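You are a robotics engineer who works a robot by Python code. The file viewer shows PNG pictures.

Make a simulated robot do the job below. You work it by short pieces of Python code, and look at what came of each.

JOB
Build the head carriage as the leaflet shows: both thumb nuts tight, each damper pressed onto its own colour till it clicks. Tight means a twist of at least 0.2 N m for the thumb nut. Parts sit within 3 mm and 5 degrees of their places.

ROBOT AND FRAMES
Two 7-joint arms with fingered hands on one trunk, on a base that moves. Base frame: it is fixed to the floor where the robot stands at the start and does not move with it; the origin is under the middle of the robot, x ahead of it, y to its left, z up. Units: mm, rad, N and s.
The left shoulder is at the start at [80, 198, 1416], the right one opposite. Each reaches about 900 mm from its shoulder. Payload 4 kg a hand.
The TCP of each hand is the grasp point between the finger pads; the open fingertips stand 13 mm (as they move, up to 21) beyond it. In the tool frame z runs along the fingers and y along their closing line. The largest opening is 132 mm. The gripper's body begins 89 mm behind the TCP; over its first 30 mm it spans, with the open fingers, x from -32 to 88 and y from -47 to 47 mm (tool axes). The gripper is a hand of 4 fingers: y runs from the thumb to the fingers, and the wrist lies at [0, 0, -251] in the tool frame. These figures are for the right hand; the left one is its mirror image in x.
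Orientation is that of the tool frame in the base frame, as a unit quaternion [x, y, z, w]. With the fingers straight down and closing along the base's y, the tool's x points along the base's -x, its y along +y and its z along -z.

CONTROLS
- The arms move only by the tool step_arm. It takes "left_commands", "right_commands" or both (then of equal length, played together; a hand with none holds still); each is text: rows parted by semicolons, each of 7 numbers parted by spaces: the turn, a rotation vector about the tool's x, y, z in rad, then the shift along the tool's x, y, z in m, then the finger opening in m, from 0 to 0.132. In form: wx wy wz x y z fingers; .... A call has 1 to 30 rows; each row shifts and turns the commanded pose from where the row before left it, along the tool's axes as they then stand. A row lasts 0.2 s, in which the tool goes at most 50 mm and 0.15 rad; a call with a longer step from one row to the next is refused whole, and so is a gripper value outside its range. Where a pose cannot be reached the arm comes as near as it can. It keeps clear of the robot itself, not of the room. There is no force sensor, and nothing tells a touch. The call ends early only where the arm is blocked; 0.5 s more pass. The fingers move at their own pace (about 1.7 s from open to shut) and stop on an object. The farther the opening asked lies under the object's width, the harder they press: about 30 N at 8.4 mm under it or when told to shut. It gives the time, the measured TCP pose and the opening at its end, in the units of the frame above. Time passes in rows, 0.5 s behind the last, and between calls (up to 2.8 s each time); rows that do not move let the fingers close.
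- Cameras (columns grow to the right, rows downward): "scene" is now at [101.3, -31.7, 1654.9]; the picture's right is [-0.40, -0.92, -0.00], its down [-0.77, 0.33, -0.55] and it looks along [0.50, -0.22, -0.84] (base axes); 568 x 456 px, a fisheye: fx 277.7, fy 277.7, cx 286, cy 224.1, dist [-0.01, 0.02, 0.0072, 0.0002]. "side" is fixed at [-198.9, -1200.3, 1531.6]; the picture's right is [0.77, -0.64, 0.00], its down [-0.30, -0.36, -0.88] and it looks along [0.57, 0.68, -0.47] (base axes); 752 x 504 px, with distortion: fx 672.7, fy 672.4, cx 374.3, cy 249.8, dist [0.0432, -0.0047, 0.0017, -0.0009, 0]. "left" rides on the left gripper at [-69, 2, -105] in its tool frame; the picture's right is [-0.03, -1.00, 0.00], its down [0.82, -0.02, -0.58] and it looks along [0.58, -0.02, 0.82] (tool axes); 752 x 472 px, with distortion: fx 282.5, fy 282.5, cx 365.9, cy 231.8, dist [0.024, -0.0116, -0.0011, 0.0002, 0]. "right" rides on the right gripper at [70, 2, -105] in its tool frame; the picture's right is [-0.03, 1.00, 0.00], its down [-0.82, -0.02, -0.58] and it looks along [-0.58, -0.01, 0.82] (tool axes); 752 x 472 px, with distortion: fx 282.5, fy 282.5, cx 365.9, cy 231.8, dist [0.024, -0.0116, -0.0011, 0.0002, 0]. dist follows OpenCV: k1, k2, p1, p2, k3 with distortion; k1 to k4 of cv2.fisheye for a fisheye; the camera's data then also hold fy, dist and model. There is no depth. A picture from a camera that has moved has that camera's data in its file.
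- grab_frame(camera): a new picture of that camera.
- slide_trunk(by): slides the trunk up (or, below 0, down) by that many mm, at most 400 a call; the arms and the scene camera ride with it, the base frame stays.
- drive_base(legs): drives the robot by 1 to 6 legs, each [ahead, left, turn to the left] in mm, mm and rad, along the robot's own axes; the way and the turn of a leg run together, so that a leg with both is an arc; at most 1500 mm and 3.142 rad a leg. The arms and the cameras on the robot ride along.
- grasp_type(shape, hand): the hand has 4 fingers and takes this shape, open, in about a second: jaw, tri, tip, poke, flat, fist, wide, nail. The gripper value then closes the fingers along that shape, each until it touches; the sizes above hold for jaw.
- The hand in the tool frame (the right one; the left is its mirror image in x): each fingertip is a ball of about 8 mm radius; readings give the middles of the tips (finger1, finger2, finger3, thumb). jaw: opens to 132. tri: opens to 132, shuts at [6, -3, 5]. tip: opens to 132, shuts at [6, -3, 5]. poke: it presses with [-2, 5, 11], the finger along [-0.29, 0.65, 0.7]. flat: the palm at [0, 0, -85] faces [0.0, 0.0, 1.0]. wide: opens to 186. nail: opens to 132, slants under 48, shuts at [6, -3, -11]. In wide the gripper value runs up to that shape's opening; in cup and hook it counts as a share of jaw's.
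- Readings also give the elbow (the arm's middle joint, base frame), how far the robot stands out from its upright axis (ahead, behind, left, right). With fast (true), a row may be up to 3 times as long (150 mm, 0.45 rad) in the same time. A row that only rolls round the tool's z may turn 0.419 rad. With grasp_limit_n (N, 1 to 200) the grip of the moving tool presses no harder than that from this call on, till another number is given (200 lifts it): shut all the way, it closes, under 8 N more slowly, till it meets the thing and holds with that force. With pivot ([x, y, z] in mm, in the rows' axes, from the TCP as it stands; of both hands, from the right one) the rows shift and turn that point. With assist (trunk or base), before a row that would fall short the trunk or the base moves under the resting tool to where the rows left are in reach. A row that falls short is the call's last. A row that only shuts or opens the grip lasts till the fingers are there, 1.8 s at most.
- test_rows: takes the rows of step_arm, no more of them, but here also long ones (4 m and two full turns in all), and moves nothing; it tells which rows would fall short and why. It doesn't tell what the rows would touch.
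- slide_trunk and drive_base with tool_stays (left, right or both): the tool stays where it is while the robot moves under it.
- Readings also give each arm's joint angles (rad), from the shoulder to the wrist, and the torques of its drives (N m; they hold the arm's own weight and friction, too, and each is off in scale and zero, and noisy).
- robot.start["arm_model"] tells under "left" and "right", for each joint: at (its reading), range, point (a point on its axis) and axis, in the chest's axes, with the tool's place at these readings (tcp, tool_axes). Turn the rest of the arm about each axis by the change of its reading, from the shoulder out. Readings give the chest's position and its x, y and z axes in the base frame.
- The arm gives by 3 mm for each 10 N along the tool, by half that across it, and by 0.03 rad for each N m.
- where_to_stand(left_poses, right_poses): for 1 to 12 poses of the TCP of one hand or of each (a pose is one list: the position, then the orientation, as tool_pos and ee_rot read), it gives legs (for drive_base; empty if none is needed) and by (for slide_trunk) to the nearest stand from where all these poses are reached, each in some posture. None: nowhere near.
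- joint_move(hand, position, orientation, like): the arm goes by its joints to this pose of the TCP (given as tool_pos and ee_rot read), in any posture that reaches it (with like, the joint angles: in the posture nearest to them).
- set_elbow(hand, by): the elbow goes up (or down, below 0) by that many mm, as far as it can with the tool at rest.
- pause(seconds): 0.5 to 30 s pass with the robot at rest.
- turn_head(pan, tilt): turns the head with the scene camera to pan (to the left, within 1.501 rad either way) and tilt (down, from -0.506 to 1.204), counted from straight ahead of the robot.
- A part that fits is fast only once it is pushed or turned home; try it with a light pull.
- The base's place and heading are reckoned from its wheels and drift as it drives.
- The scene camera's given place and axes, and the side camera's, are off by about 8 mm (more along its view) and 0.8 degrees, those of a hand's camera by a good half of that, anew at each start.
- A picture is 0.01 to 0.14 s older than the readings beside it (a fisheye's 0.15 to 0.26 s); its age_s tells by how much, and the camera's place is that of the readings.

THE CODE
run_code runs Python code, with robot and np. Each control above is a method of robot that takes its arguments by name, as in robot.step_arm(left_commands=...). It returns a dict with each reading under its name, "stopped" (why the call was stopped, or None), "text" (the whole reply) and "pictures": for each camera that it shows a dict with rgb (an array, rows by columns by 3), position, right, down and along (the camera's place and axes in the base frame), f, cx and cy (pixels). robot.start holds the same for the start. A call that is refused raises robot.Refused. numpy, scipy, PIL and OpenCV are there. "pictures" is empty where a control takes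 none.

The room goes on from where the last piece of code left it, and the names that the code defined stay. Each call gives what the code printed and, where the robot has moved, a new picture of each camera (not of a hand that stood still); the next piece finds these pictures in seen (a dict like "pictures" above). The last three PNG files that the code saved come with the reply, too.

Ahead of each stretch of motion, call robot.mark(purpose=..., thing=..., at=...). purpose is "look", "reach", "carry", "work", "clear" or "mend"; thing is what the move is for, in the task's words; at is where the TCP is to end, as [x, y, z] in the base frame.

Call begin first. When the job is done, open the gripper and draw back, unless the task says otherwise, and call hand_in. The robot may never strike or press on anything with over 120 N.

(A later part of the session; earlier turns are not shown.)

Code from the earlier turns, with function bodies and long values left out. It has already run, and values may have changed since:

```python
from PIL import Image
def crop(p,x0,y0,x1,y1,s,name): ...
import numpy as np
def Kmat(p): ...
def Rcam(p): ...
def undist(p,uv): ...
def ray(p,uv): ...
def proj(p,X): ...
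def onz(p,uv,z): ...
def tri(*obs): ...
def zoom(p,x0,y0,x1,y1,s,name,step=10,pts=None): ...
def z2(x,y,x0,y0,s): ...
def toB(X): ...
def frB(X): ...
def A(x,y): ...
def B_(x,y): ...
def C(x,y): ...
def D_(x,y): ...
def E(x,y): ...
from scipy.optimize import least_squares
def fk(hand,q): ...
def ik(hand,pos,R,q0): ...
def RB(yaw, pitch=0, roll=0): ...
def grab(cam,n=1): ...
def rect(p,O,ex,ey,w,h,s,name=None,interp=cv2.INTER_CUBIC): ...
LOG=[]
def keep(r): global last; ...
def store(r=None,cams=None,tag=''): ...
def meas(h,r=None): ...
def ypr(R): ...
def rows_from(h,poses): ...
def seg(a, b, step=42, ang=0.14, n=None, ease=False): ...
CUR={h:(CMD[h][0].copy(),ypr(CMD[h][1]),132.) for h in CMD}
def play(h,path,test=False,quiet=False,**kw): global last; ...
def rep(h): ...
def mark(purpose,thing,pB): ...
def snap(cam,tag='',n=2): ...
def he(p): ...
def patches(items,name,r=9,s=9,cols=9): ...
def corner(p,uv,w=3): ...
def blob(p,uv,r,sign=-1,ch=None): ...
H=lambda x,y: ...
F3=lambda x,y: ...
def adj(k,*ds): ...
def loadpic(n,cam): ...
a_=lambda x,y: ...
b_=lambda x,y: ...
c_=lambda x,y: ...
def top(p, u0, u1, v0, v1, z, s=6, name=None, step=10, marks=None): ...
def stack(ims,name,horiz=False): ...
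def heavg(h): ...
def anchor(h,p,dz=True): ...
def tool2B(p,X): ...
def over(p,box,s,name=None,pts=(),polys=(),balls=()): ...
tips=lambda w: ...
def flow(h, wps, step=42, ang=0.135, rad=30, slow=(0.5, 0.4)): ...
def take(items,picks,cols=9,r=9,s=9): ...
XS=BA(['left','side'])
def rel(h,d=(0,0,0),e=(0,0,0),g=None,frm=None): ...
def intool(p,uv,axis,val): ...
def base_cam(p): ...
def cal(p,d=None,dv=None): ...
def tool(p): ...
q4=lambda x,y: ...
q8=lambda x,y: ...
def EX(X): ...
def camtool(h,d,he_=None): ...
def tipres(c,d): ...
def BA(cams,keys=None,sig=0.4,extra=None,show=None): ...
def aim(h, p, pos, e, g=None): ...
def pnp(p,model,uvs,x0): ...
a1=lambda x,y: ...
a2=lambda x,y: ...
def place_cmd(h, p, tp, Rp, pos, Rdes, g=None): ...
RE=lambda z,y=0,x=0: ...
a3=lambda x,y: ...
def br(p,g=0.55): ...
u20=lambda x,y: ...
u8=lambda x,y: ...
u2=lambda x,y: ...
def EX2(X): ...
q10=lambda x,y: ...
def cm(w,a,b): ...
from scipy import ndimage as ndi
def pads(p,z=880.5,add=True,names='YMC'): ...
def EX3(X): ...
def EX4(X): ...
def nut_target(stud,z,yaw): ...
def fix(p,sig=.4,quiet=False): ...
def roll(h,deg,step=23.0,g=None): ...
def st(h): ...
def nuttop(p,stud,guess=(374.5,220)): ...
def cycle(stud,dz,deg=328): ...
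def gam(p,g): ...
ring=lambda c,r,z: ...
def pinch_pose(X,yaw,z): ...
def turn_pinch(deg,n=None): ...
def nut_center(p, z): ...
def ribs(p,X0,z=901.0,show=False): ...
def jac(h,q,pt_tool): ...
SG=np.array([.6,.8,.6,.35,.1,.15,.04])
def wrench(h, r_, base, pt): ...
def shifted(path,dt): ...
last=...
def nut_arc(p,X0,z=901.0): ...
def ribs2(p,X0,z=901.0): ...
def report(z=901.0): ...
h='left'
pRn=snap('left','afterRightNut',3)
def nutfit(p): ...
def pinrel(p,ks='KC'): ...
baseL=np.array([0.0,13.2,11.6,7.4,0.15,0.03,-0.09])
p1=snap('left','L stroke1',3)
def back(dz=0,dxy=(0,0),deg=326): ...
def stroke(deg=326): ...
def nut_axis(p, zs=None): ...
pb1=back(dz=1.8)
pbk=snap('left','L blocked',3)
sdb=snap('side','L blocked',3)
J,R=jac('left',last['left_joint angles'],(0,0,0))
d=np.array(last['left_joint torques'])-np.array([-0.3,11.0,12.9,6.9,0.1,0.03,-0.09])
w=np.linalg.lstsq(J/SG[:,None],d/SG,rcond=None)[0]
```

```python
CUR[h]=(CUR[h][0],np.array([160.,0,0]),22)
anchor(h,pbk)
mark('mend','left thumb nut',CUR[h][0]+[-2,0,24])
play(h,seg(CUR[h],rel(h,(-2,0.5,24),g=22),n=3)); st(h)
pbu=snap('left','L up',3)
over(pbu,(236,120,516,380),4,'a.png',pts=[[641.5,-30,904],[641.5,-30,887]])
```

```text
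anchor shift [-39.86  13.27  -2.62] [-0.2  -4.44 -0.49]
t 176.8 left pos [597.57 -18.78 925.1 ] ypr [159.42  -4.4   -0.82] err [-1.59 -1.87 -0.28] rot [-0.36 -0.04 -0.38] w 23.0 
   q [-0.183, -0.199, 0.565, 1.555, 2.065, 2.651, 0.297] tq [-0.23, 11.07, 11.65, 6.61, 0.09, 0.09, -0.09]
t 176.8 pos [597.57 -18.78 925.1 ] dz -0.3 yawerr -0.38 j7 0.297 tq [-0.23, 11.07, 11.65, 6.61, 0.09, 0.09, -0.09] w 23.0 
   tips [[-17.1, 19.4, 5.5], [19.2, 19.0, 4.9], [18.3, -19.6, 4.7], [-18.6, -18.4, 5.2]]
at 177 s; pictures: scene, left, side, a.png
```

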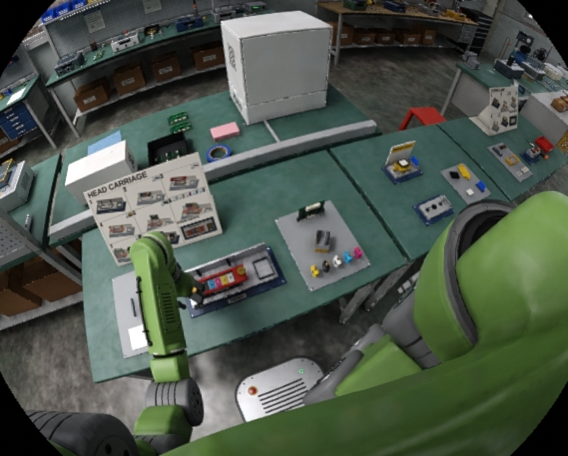

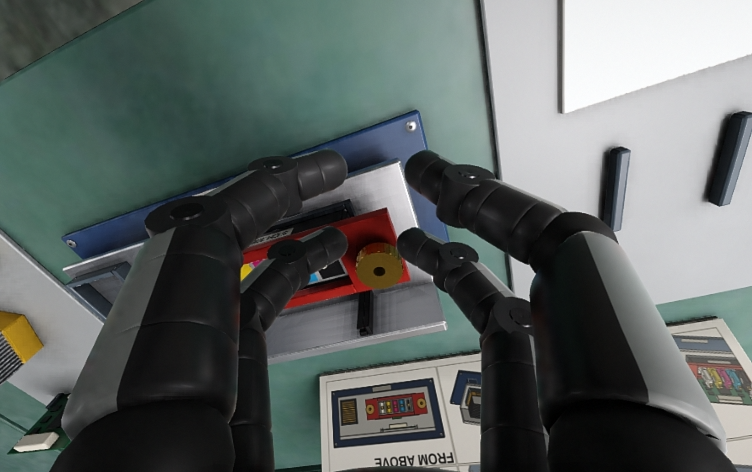

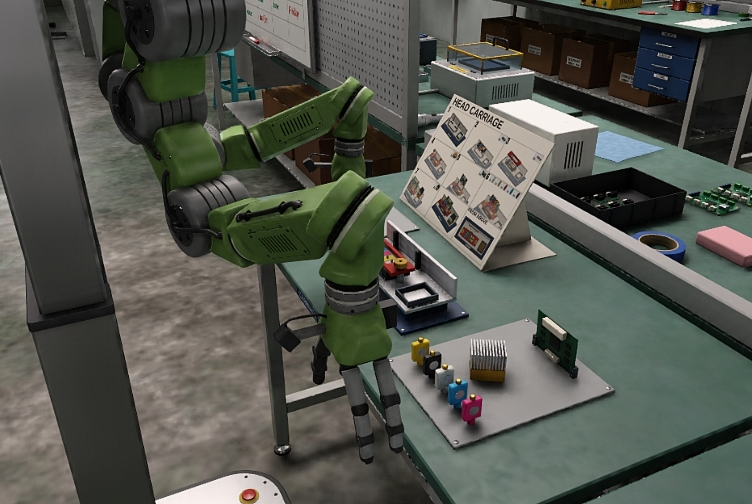

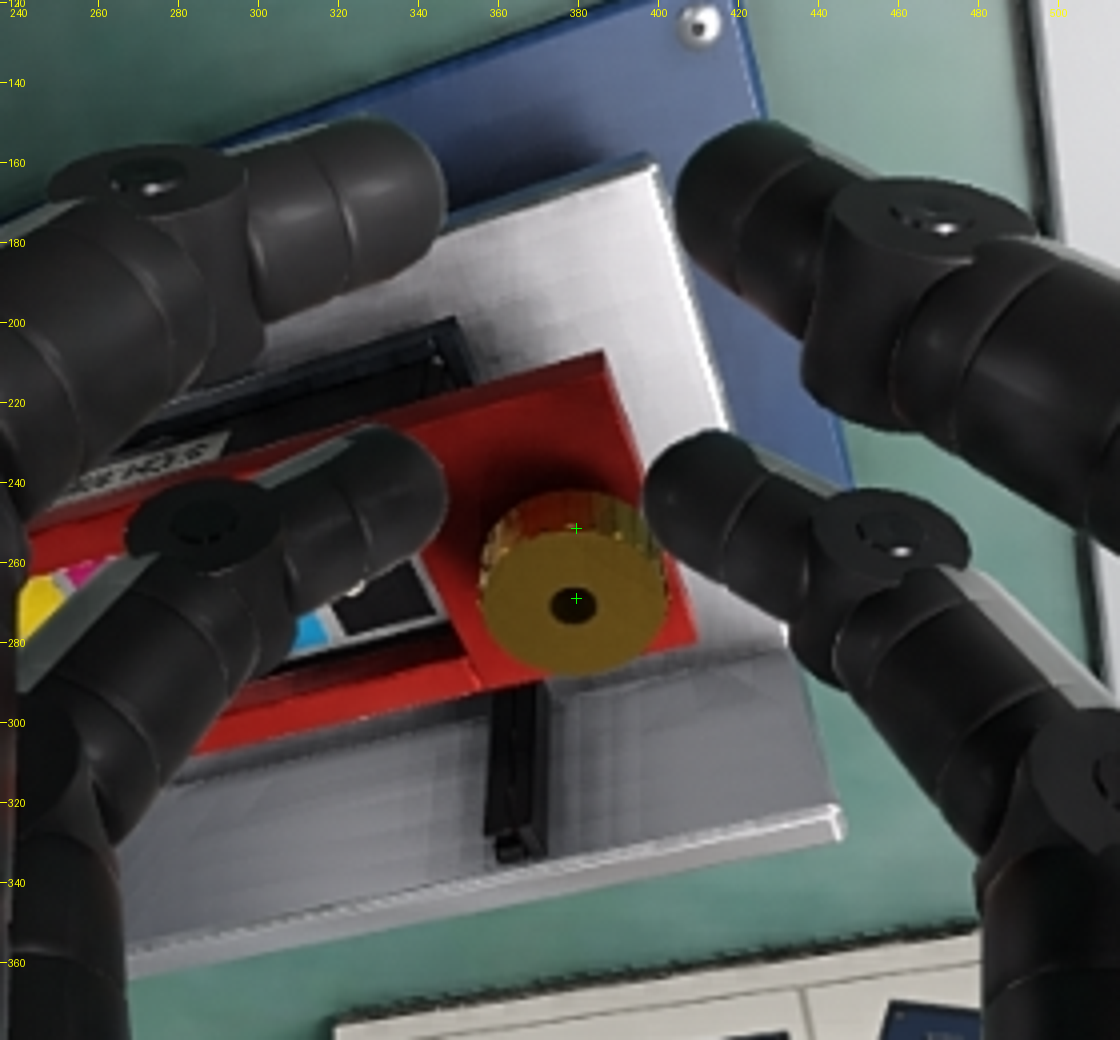

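```python
uvA=blob(pbk,(373.5,300),10,ch=[1,1,-1.6]); uvB=blob(pbu,(378.5,270.5),9,ch=[1,1,-1.6]); uvC=blob(p1,(373,220),11)
print(uvA,uvB,uvC)
print('nut tri',tri((cal(pbk),uvA),(cal(pbu),uvB),(cal(p1),uvC)))
for z in (904,905,906): print(z,onz(cal(pbk),uvA,z),onz(cal(pbu),uvB,z),onz(cal(p1),uvC,z))
cl=[[615.5,-17.8,887],[667.5,-17.8,887],[667.5,-197.8,887],[615.5,-197.8,887]]
a=over(pbu,(300,180,460,350),5,polys=[cl,[[615.5,-17.8,882],[615.5,-197.8,882]]],pts=[XS['frFL'],[691.5,-53.5,897],[691.5,-62.5,897]])
b=over(pRn,(0,40,440,220),3,polys=[cl])
stack([a,b],'a.png')
```

```text
(373.73328809323766, 300.28871080089334) (378.89224266746356, 270.99681936558085) (373.49269308186507, 221.08922712107426)
nut tri (array([641.83, -30.43, 905.3 ]), [0.2, 0.2, 0.3])
904 [643.2  -31.05 904.  ] [642.6  -30.78 904.  ] [641.16 -29.84 904.  ]
905 [642.25 -30.73 905.  ] [641.82 -30.53 905.  ] [641.75 -30.11 905.  ]
906 [641.31 -30.42 906.  ] [641.04 -30.28 906.  ] [642.35 -30.39 906.  ]
at 177 s; pictures: a.png
```

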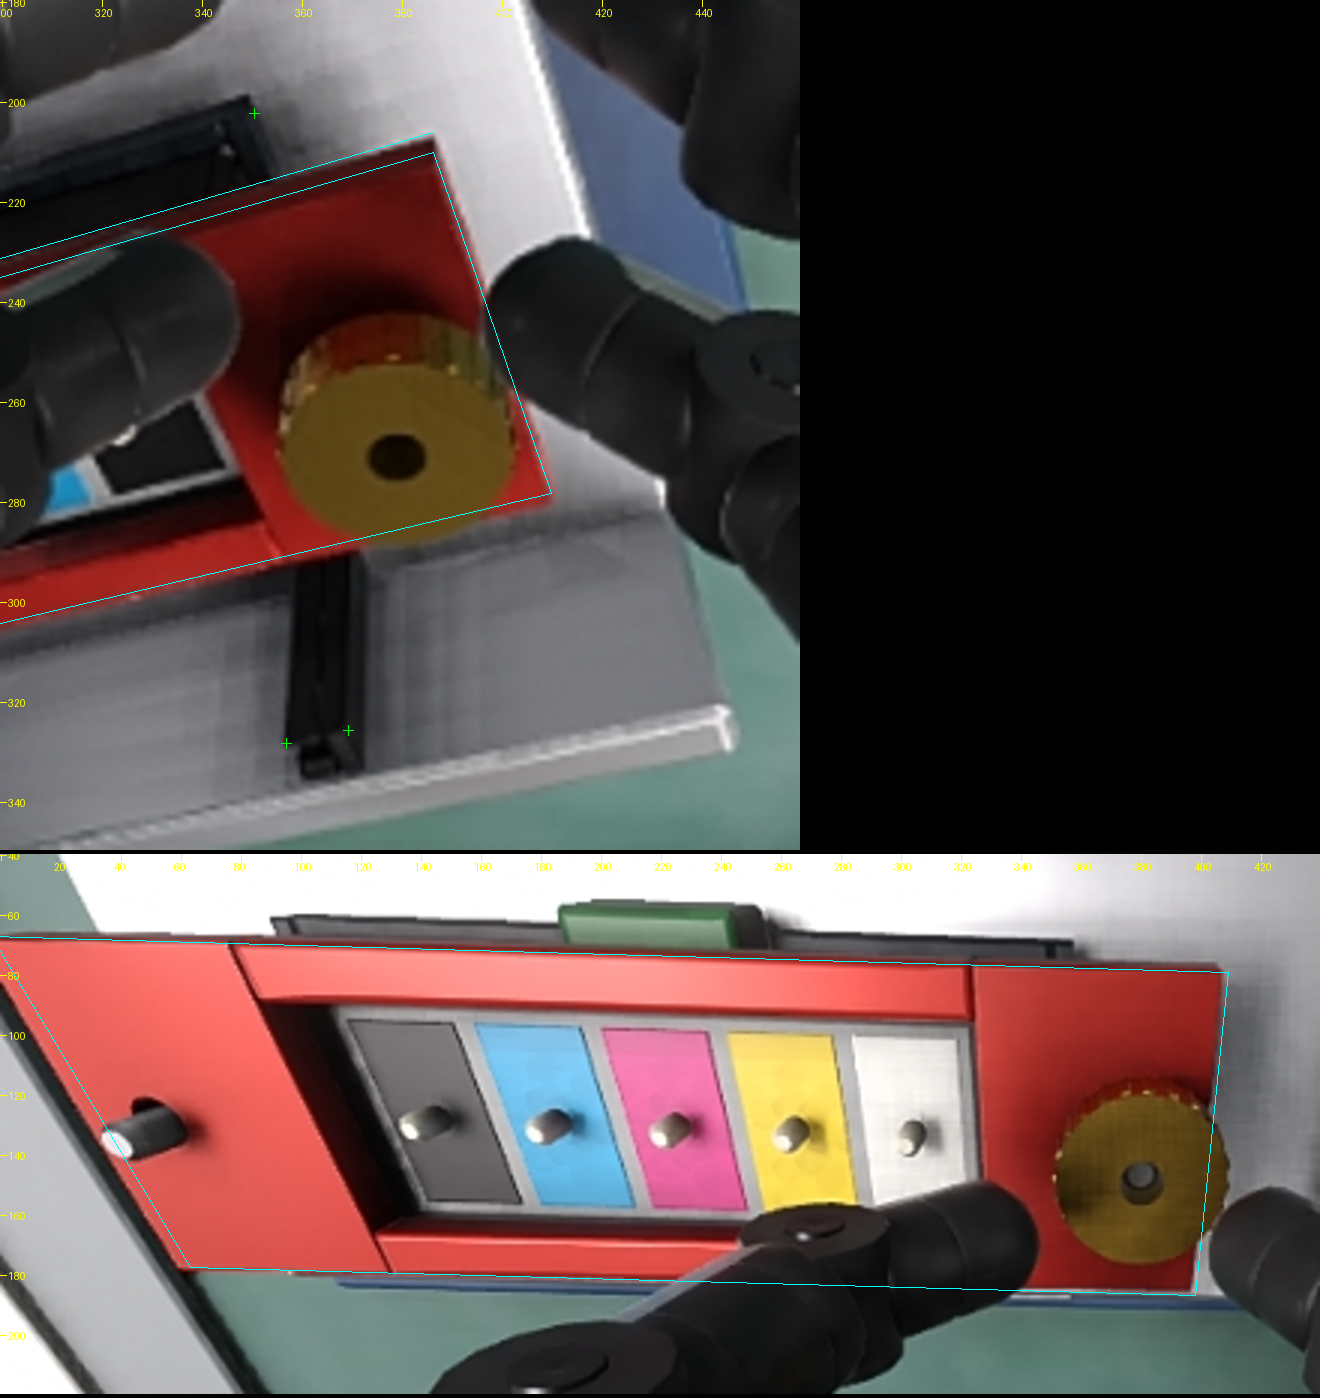

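```python
anchor(h,pbu)
Xn=np.array([641.6,-30.3,905.3])
mark('mend','left thumb nut',[Xn[0],Xn[1],912])
a=(np.array([Xn[0],Xn[1],924.]),np.array([197.,0,0]),24)
b=(a[0],np.array([297.,0,0]),24); c_=(np.array([Xn[0],Xn[1],914.]),b[1],24)
path=seg(CUR[h],a,n=5)+seg(a,b,n=5)+seg(b,c_,n=2)
play(h,path); ph=snap('left','L hover2',3)
uv=blob(gam(ph,1),(373,205),12,ch=[1,1,-1.6]); print(uv,onz(cal(ph),uv,905.3),tool(ph)[0])
over(ph,(286,120,466,290),4,'a.png',pts=[Xn])
```

```text
anchor shift [-0.4  -1.98 -0.28] [-0.43  0.02 -0.3 ]
t 179.6 left pos [640.6  -30.68 913.8 ] ypr [-63.03  -0.47   0.08] err [-1.   -0.38 -0.2 ] rot [ 0.08  0.47 -0.03] w 24.8 
   q [-0.209, 0.11, 0.103, 1.721, 2.135, 2.527, 2.815] tq [-0.28, 13.2, 11.34, 7.47, 0.15, -0.01, -0.11]
(366.44086958249966, 205.49419328766578) [643.71 -29.5  905.3 ] [640.62 -30.06 914.07]
at 180 s; pictures: scene, left, side, a.png
```

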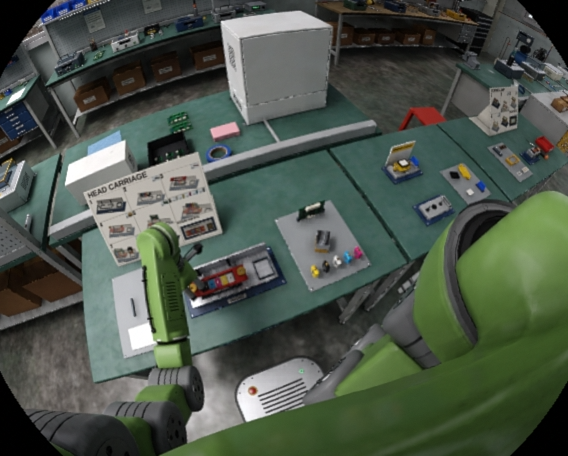

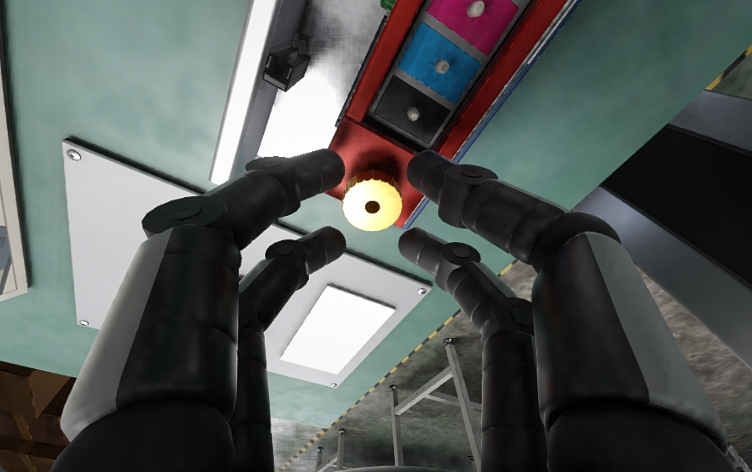

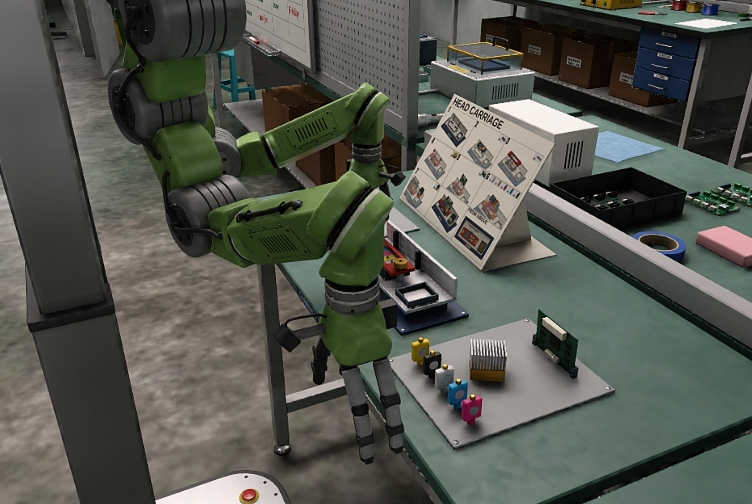

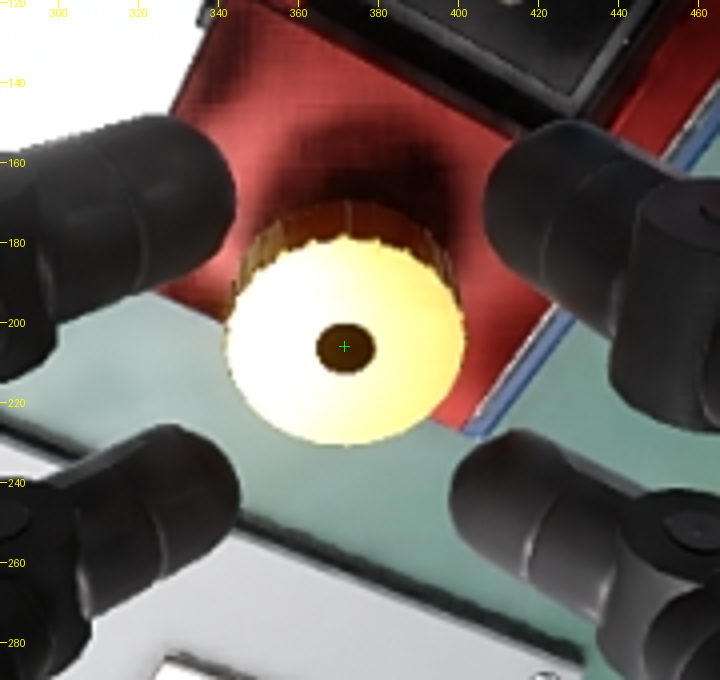

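```python
anchor(h,ph)
def bore(p,z):
    uv=blob(p,tuple(proj(cal(p),[Xn[0],Xn[1],z])[0]),11); return uv,onz(cal(p),uv,z)
def stroke(z,deg=326,y0=297.,xy=None):
    xy=Xn[:2] if xy is None else xy
    a=(np.array([xy[0],xy[1],z]),np.array([y0,0,0]),CUR[h][2]); s=(a[0],a[1],0)
    path=seg(CUR[h],a,n=2,ease=True)+[s,s]+seg(s,rel(h,e=(-deg,0,0),frm=s),n=int(np.ceil(deg/23.5)))
    r=play(h,path,quiet=True); st(h); p=snap('left','L stroke',3)
    print('   F',wrench('left',last,baseL,(0,0,8))[0][:3],'tool',tool(p)[0]); return p
mark('work','left thumb nut',[Xn[0],Xn[1],906.5])
p2=stroke(906.5)
print(bore(p2,904.4)); over(p2,(286,130,466,290),4,'a.png')
```

```text
anchor shift [-0.98  0.24  0.07] [-0.1  -0.46  0.13]
t 184.8 pos [641.98 -29.27 906.4 ] dz -0.1 yawerr -0.25 j7 -2.698 tq [-0.55, 13.79, 15.05, 8.54, 0.23, -0.25, -0.13] w 0.0 
   tips [[-18.0, 1.5, 4.3], [18.4, 1.6, 4.3], [17.9, -4.5, 4.6], [-19.2, -3.9, 2.6]]
   F [ 1.47 -0.65  3.5 ] tool [641.86 -29.57 905.81]
((375.42702005190586, 216.9861391019414), array([641.27, -30.09, 904.4 ]))
at 185 s; pictures: scene, left, side, a.png
```

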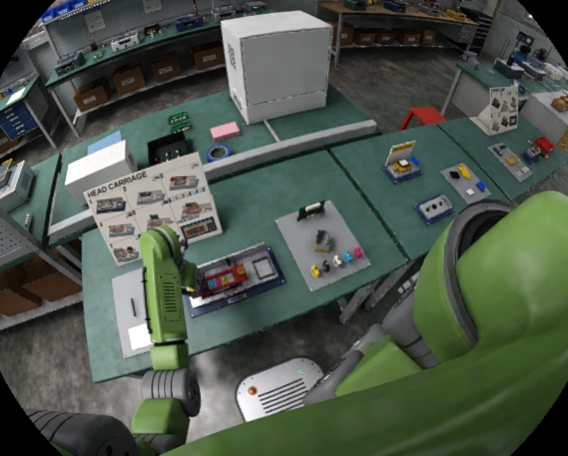

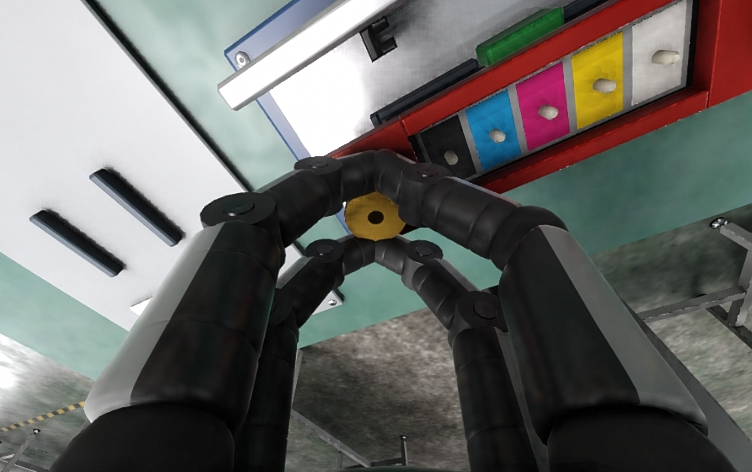

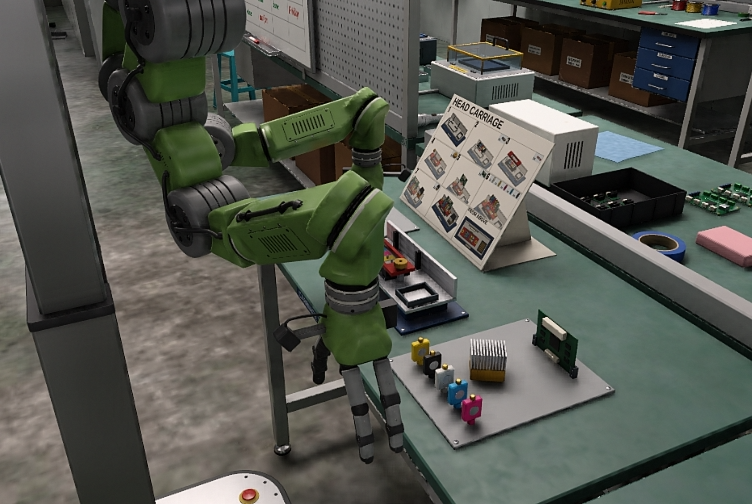

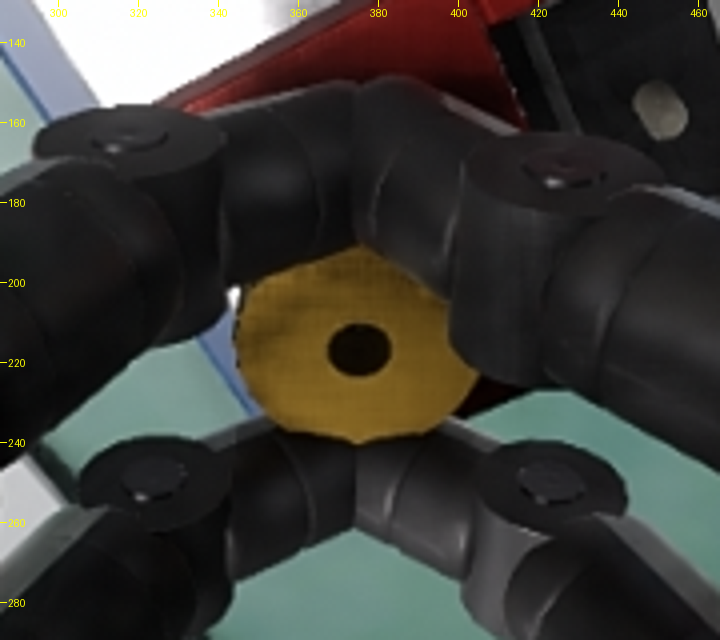

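```python
def back(z=913.5,y0=297.):
    c=CUR[h]; a=rel(h,g=24); b=(np.array([c[0][0],c[0][1],z]),c[1],24)
    play(h,[a,a]+seg(a,b,n=1),quiet=True)
    T=np.array(last['left_fingertips']); ok=np.abs(T[:,1]).min()>16 and meas(h)[0][2]>z-3 and not last['stopped']
    if not ok: st(h); print('NOT OPEN'); return None
    deg=y0-c[1][0]
    play(h,seg(CUR[h],rel(h,e=(deg,0,0)),n=int(np.ceil(deg/23.5))),quiet=True); st(h)
    if last['stopped']: return None
    return snap('left','L back',3)
mark('work','left thumb nut',[Xn[0],Xn[1],906])
pb2=back()
if pb2:
    print(bore(pb2,904.4),tool(pb2)[0])
    p3=stroke(906.0); print(bore(p3,903.5))
    stack([over(q,(286,110,466,290),4) for q in (pb2,p3)],'a.png',horiz=True)
```

```text
t 189.8 pos [641.04 -29.63 913.1 ] dz -0.4 yawerr 0.54 j7 2.831 tq [-0.11, 12.7, 10.59, 7.27, 0.06, 0.16, -0.07] w 24.1 
   tips [[-17.8, 21.4, 4.9], [18.2, 19.7, 4.9], [17.9, -20.7, 5.3], [-18.5, -20.5, 5.0]]
((373.93356452558845, 208.1670449039957), array([641.17, -29.83, 904.4 ])) [641.59 -30.06 913.3 ]
t 195.6 pos [641.05 -28.9  905.  ] dz -1.0 yawerr -0.21 j7 -2.7 tq [0.64, 15.58, 15.37, 9.03, -0.25, -0.61, -0.09] w 0.0 
   tips [[-17.7, 3.0, 4.1], [17.8, 3.4, 2.7], [17.6, -2.0, 3.4], [-18.6, -3.1, 3.3]]
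   F [2.61 1.08 4.67] tool [641.31 -29.54 904.68]
((374.10318534363586, 216.21158015744822), array([641.45, -29.8 , 903.5 ]))
at 196 s; pictures: scene, side, a.png
```

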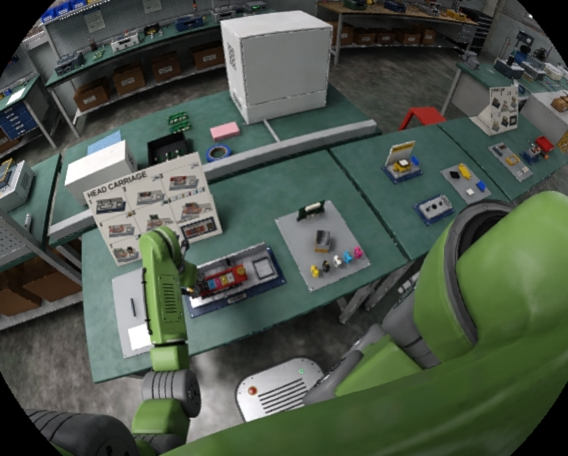

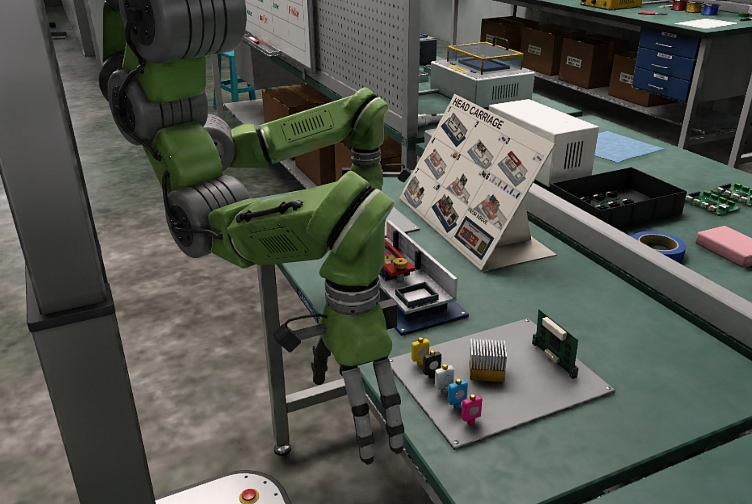

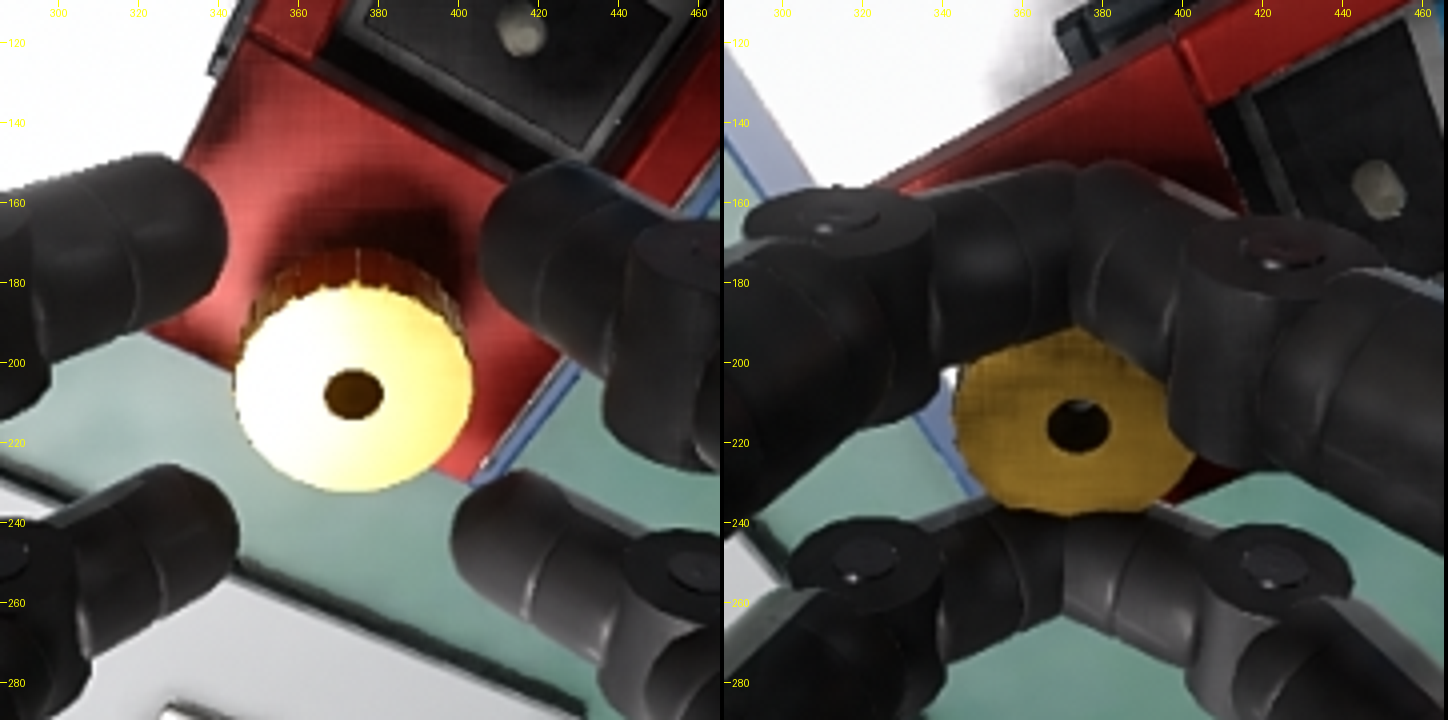

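```python
pb3=back()
if pb3:
    print(bore(pb3,903.5),tool(pb3)[0])
    p4=stroke(906.0); print(bore(p4,902.6))
    stack([over(q,(316,160,436,270),5) for q in (pb3,p4,LOG[47])],'a.png',horiz=True)
```

```text
t 200.3 pos [642.04 -29.88 913.6 ] dz 0.1 yawerr 0.29 j7 2.824 tq [-0.11, 13.26, 11.02, 7.18, 0.13, 0.11, -0.06] w 24.8 
   tips [[-17.8, 21.1, 4.8], [18.5, 20.3, 4.6], [18.4, -20.6, 5.5], [-18.3, -19.7, 5.0]]
((374.68222910878393, 206.90321115623), array([641.  , -30.22, 903.5 ])) [641.78 -30.3  913.53]
t 205.5 pos [640.82 -29.58 905.  ] dz -1.0 yawerr -0.10 j7 -2.709 tq [-0.02, 13.53, 14.16, 8.11, 0.06, -0.34, -0.2] w 0.0 
   tips [[-18.6, 3.2, 3.6], [17.3, 3.5, 3.2], [18.4, -2.7, 3.8], [-19.5, -3.0, 3.7]]
   F [1.31 0.23 2.29] tool [640.94 -29.83 905.49]
((374.2405926690167, 215.43895623764078), array([640.41, -29.86, 902.6 ]))
at 206 s; pictures: scene, side, a.png
```

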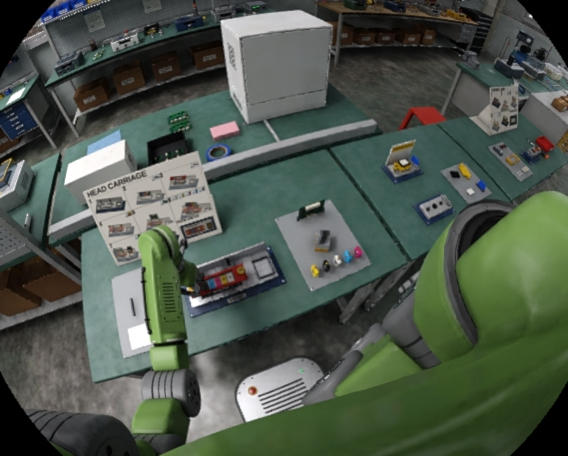

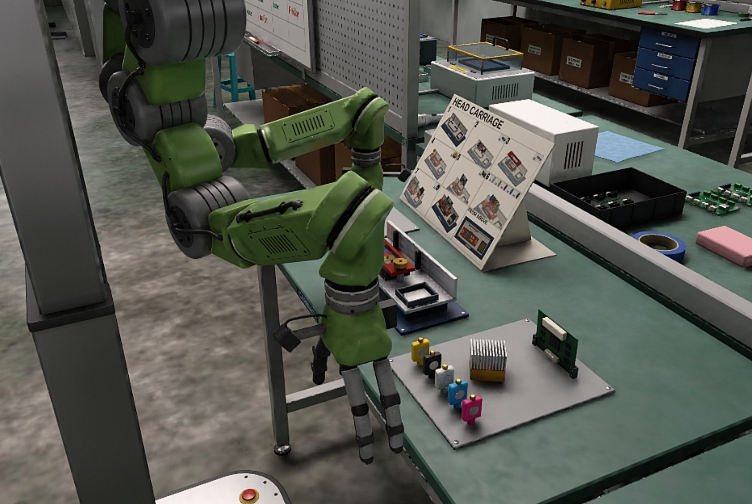

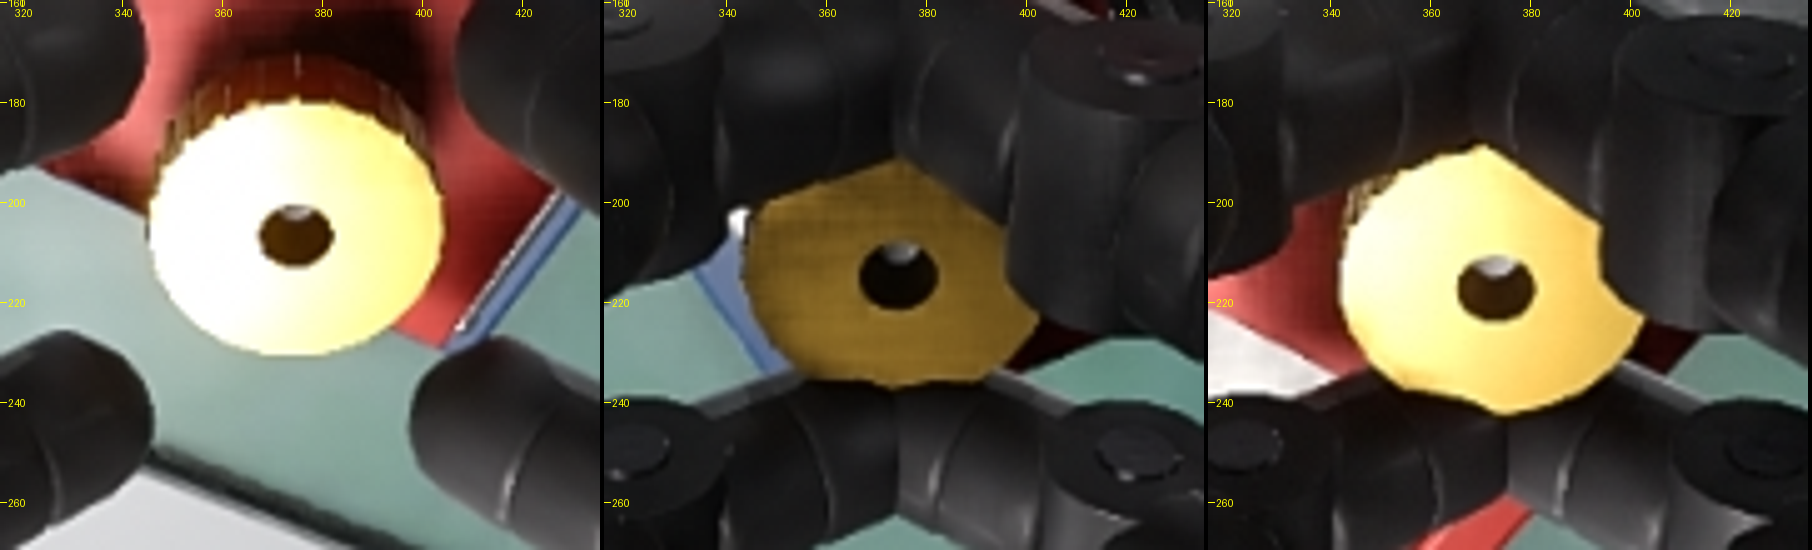

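```python
pb4=back()
if pb4:
    print(bore(pb4,902.6),tool(pb4)[0])
    p5=stroke(905.5); print(bore(p5,901.7))
    stack([over(q,(316,160,436,270),5) for q in (pb4,p5,LOG[48])],'a.png',horiz=True)
```

```text
t 210.5 pos [641.91 -28.98 912.6 ] dz -0.9 yawerr 0.13 j7 2.81 tq [-1.07, 13.44, 11.12, 7.26, 0.05, 0.13, -0.1] w 24.7 
   tips [[-18.0, 20.1, 5.2], [17.5, 19.7, 5.7], [17.6, -20.0, 5.3], [-19.0, -19.9, 5.2]]
((375.7665593694534, 206.4201437983213), array([640.95, -29.29, 902.6 ])) [642.13 -29.15 912.99]
t 215.8 pos [642.5 -28.1 905.9] dz 0.4 yawerr 0.16 j7 -2.698 tq [-0.64, 12.24, 14.04, 7.79, 0.07, -0.1, -0.13] w 0.2 
   tips [[-17.9, 4.7, 4.6], [18.4, 0.5, 4.8], [18.3, -5.6, 5.3], [-19.4, -1.1, 3.5]]
   F [-0.08  0.28  2.27] tool [642.14 -29.25 905.52]
((374.96680606806063, 214.91660516605165), array([641.19, -29.44, 901.7 ]))
at 216 s; pictures: scene, side, a.png
```

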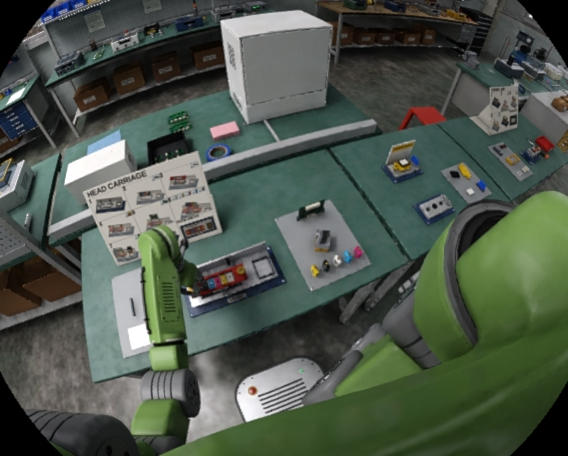

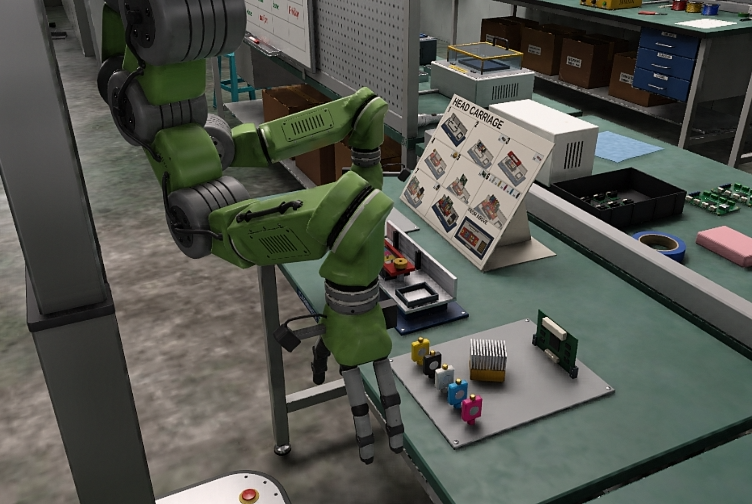

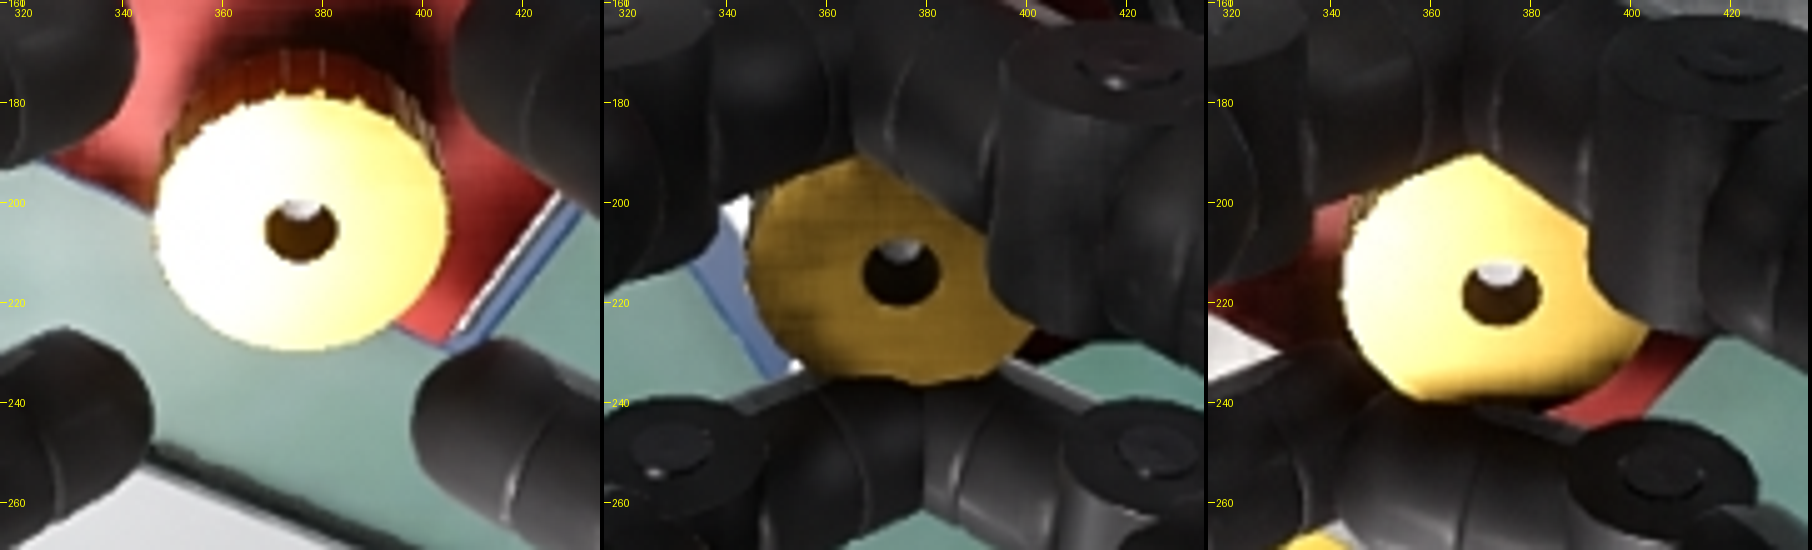

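```python
def depth(p,X0,z,rs=3.0):
    c=cal(p); uv=blob(p,tuple(proj(c,[X0[0],X0[1],z])[0]),11)
    # refine the bore's centre by an edge fit on the lower half and sides
    g=p['rgb'].astype(float); R_=g[...,0]; B_=g[...,2]; pts=[]
    for a in np.radians(np.arange(-25,206,10)):
        rr=np.arange(2,13,.05); v=ndi.map_coordinates(R_-B_*0,[uv[1]+rr*np.sin(a),uv[0]+rr*np.cos(a)],order=3)
        lo=np.percentile(v[(rr>3.5)&(rr<6)],10); hi=v[-20:].mean(); i=len(v)-1-np.argmax(v[::-1]<(lo+hi)/2); pts.append(np.array(uv)+rr[i]*np.array([np.cos(a),np.sin(a)]))
    Pw=np.array([onz(c,q,z)[:2] for q in pts])
    r=least_squares(lambda x:np.r_[np.linalg.norm(Pw-x[:2],axis=1)-x[2],(x[2]-3.45)*3],[Pw[:,0].mean(),Pw[:,1].mean(),3.4],loss='soft_l1',f_scale=.1); X=np.r_[r.x[:2],z]
    dirn=(X-c['position'])[:2]; dirn/=np.linalg.norm(dirn)
    ds=np.arange(0,10,.05); v=0
    for off in (-.6,0,.6):
        Pn=np.array([[X[0]+dirn[0]*rs-dirn[1]*off,X[1]+dirn[1]*rs+dirn[0]*off,z-d] for d in ds]); U=proj(c,Pn); v=v+ndi.map_coordinates(B_,[U[:,1],U[:,0]],order=3)/3
    lo=np.percentile(v[20:],5); k=np.argmax(v[30:])+30; hi=v[k]; i=k-np.argmax(v[:k+1][::-1]<(lo+hi)/2)
    return round(ds[i],2),round(hi-lo),round(r.x[2],2)
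XR=[641.5,-186]
for p,z in ((LOG[45],904.4),(LOG[46],903.5),(LOG[47],902.6),(LOG[48],901.7),(LOG[49],901.7),(LOG[58],901.2),(LOG[66],901),(LOG[70],901),(pRn,901)): print('R',p['id'],p['tag'],depth(p,XR,z))
for p,z in ((pb2,904.4),(p3,903.5),(pb3,903.5),(p4,902.6),(pb4,902.6),(p5,902)): print('L',p['id'],p['tag'],depth(p,Xn,z))
```

```text
R 45 stroke2 (np.float64(9.75), 64, np.float64(3.29))
R 46 stroke (np.float64(7.7), 81, np.float64(3.29))
R 47 stroke (np.float64(6.85), 170, np.float64(3.27))
R 48 stroke (np.float64(5.95), 217, np.float64(3.32))
R 49 back (np.float64(5.8), 246, np.float64(3.33))
R 58 pinchHover (np.float64(7.3), 71, np.float64(3.24))
R 66 open (np.float64(8.15), 38, np.float64(3.25))
R 70 open (np.float64(7.1), 48, np.float64(3.32))
R 84 afterRightNut (np.float64(8.0), 61, np.float64(3.14))
L 98 L back (np.float64(0.8), 10, np.float64(3.26))
L 99 L stroke (np.float64(8.25), 33, np.float64(3.3))
L 100 L back (np.float64(8.05), 130, np.float64(3.28))
L 101 L stroke (np.float64(7.2), 75, np.float64(3.34))
L 102 L back (np.float64(7.25), 213, np.float64(3.26))
L 103 L stroke (np.float64(7.0), 80, np.float64(3.34))
at 216 s; pictures: none, as the robot has not moved
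```

```python
Xn=np.array([641.3,-29.7,902.8])
mark('work','left thumb nut',pinch_pose(Xn,297,904.5))
pb5=back()
print(depth(pb5,Xn,902.8),bore(pb5,902.8),tool(pb5)[0])
off=tool(pb5)[0]-CUR[h][0]; Xc=bore(pb5,902.8)[1]; print('off',off)
a=(pinch_pose(Xc-off,297,911.5),np.array([297.,0,0]),38)
play(h,[rel(h,(0,0,0.01),g=38)]+seg(CUR[h],a,n=2),quiet=True); st(h)
pph=snap('left','L pinchHover',3); uv,X_=bore(pph,902.8); t,R=tool(pph); print('nut in tool',(X_-t)@R,depth(pph,Xn,902.8),ribs2(pph,Xn,902.8))
over(pph,(276,80,476,290),4,'a.png')
```

```text
t 221.4 pos [641.97 -28.45 914.1 ] dz 0.6 yawerr 0.29 j7 2.812 tq [-0.66, 13.17, 10.41, 7.19, 0.12, -0.04, -0.06] w 24.7 
   tips [[-17.1, 20.9, 4.7], [18.2, 20.0, 4.8], [17.9, -20.5, 5.1], [-17.9, -19.8, 5.1]]
(np.float64(6.8), 233, np.float64(3.31)) ((375.7834347836978, 204.1470090929586), array([641.38, -29.41, 902.8 ])) [642.12 -28.51 913.72]
off [0.52 1.79 0.22]
t 222.7 pos [634.47 -14.31 910.6 ] dz -0.9 yawerr -0.03 j7 2.773 tq [-0.62, 13.18, 10.54, 6.28, 0.05, 0.15, -0.08] w 38.5 
   tips [[-18.1, 27.5, 4.8], [17.9, 27.4, 5.2], [17.5, -27.5, 4.8], [-18.3, -27.5, 5.8]]
nut in tool [-17.64   0.13   8.77] (np.float64(7.85), 181, np.float64(3.28)) (np.float64(11.172016113772763), np.float64(87.29390099629205), array([642.27, -30.55, 902.8 ]))
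at 223 s; pictures: scene, left, side, a.png
```

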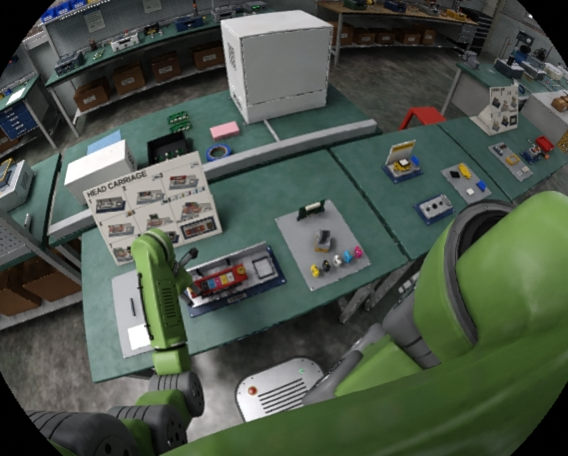

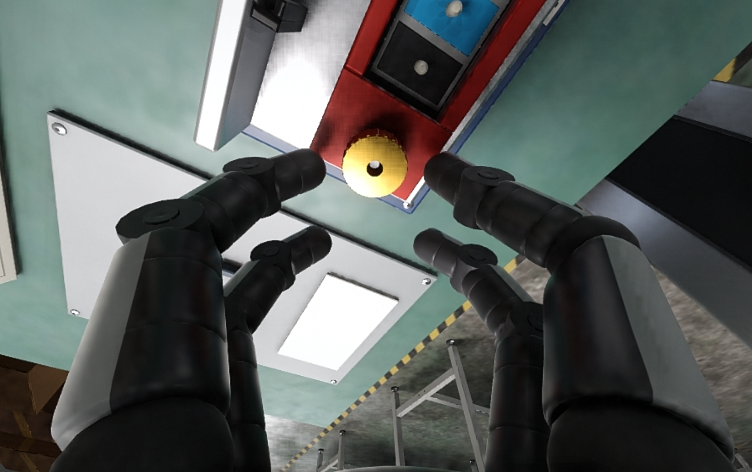

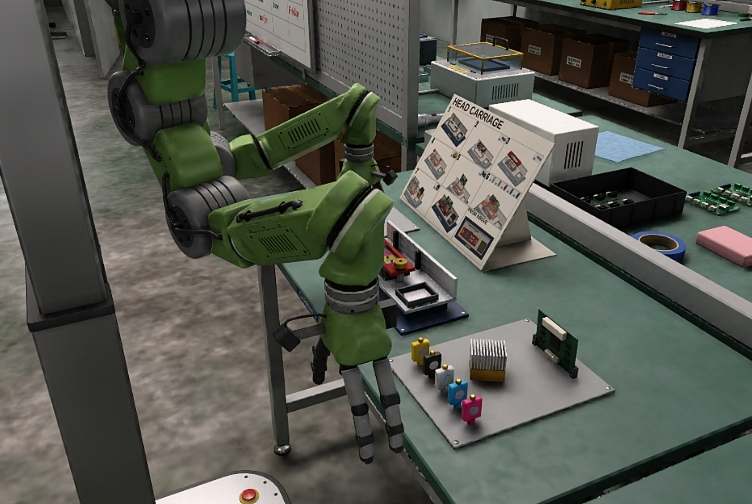

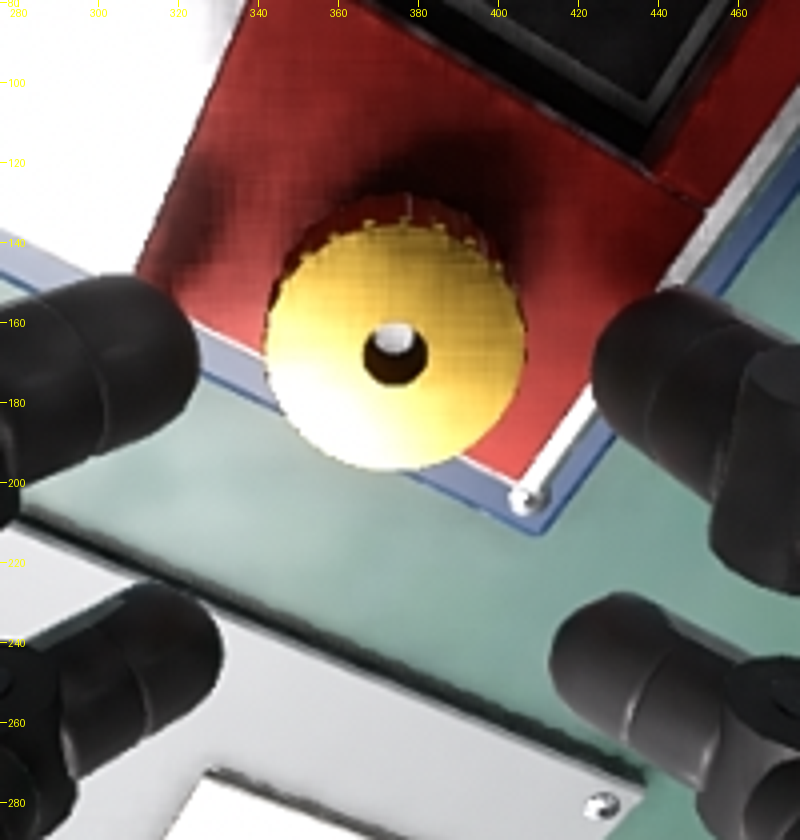

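```python
it=[('R',LOG[i],tuple(proj(cal(LOG[i]),[640.5,-186.5,901])[0])) for i in (58,59,62,66,70,72,77)]+[('L',pph,bore(pph,902.8)[0])]
it=[(a,gam(p,.7) | {'id':p['id']},uv) for a,p,uv in it]
patches(it,'a.png',r=13,s=11,cols=4)
for a,p,uv in it:
    c=cal(p); X=onz(c,uv,901); d=X-c['position']; print(p['id'],np.degrees(np.arctan2(np.hypot(*d[:2]),-d[2])).round(1),np.linalg.norm(d).round(1))
```

```text
58 22.2 124.3
59 24.2 109.9
62 25.3 113.0
66 24.4 112.0
70 23.5 111.6
72 23.8 109.5
77 24.5 111.4
105 23.0 119.1
at 223 s; pictures: a.png
```

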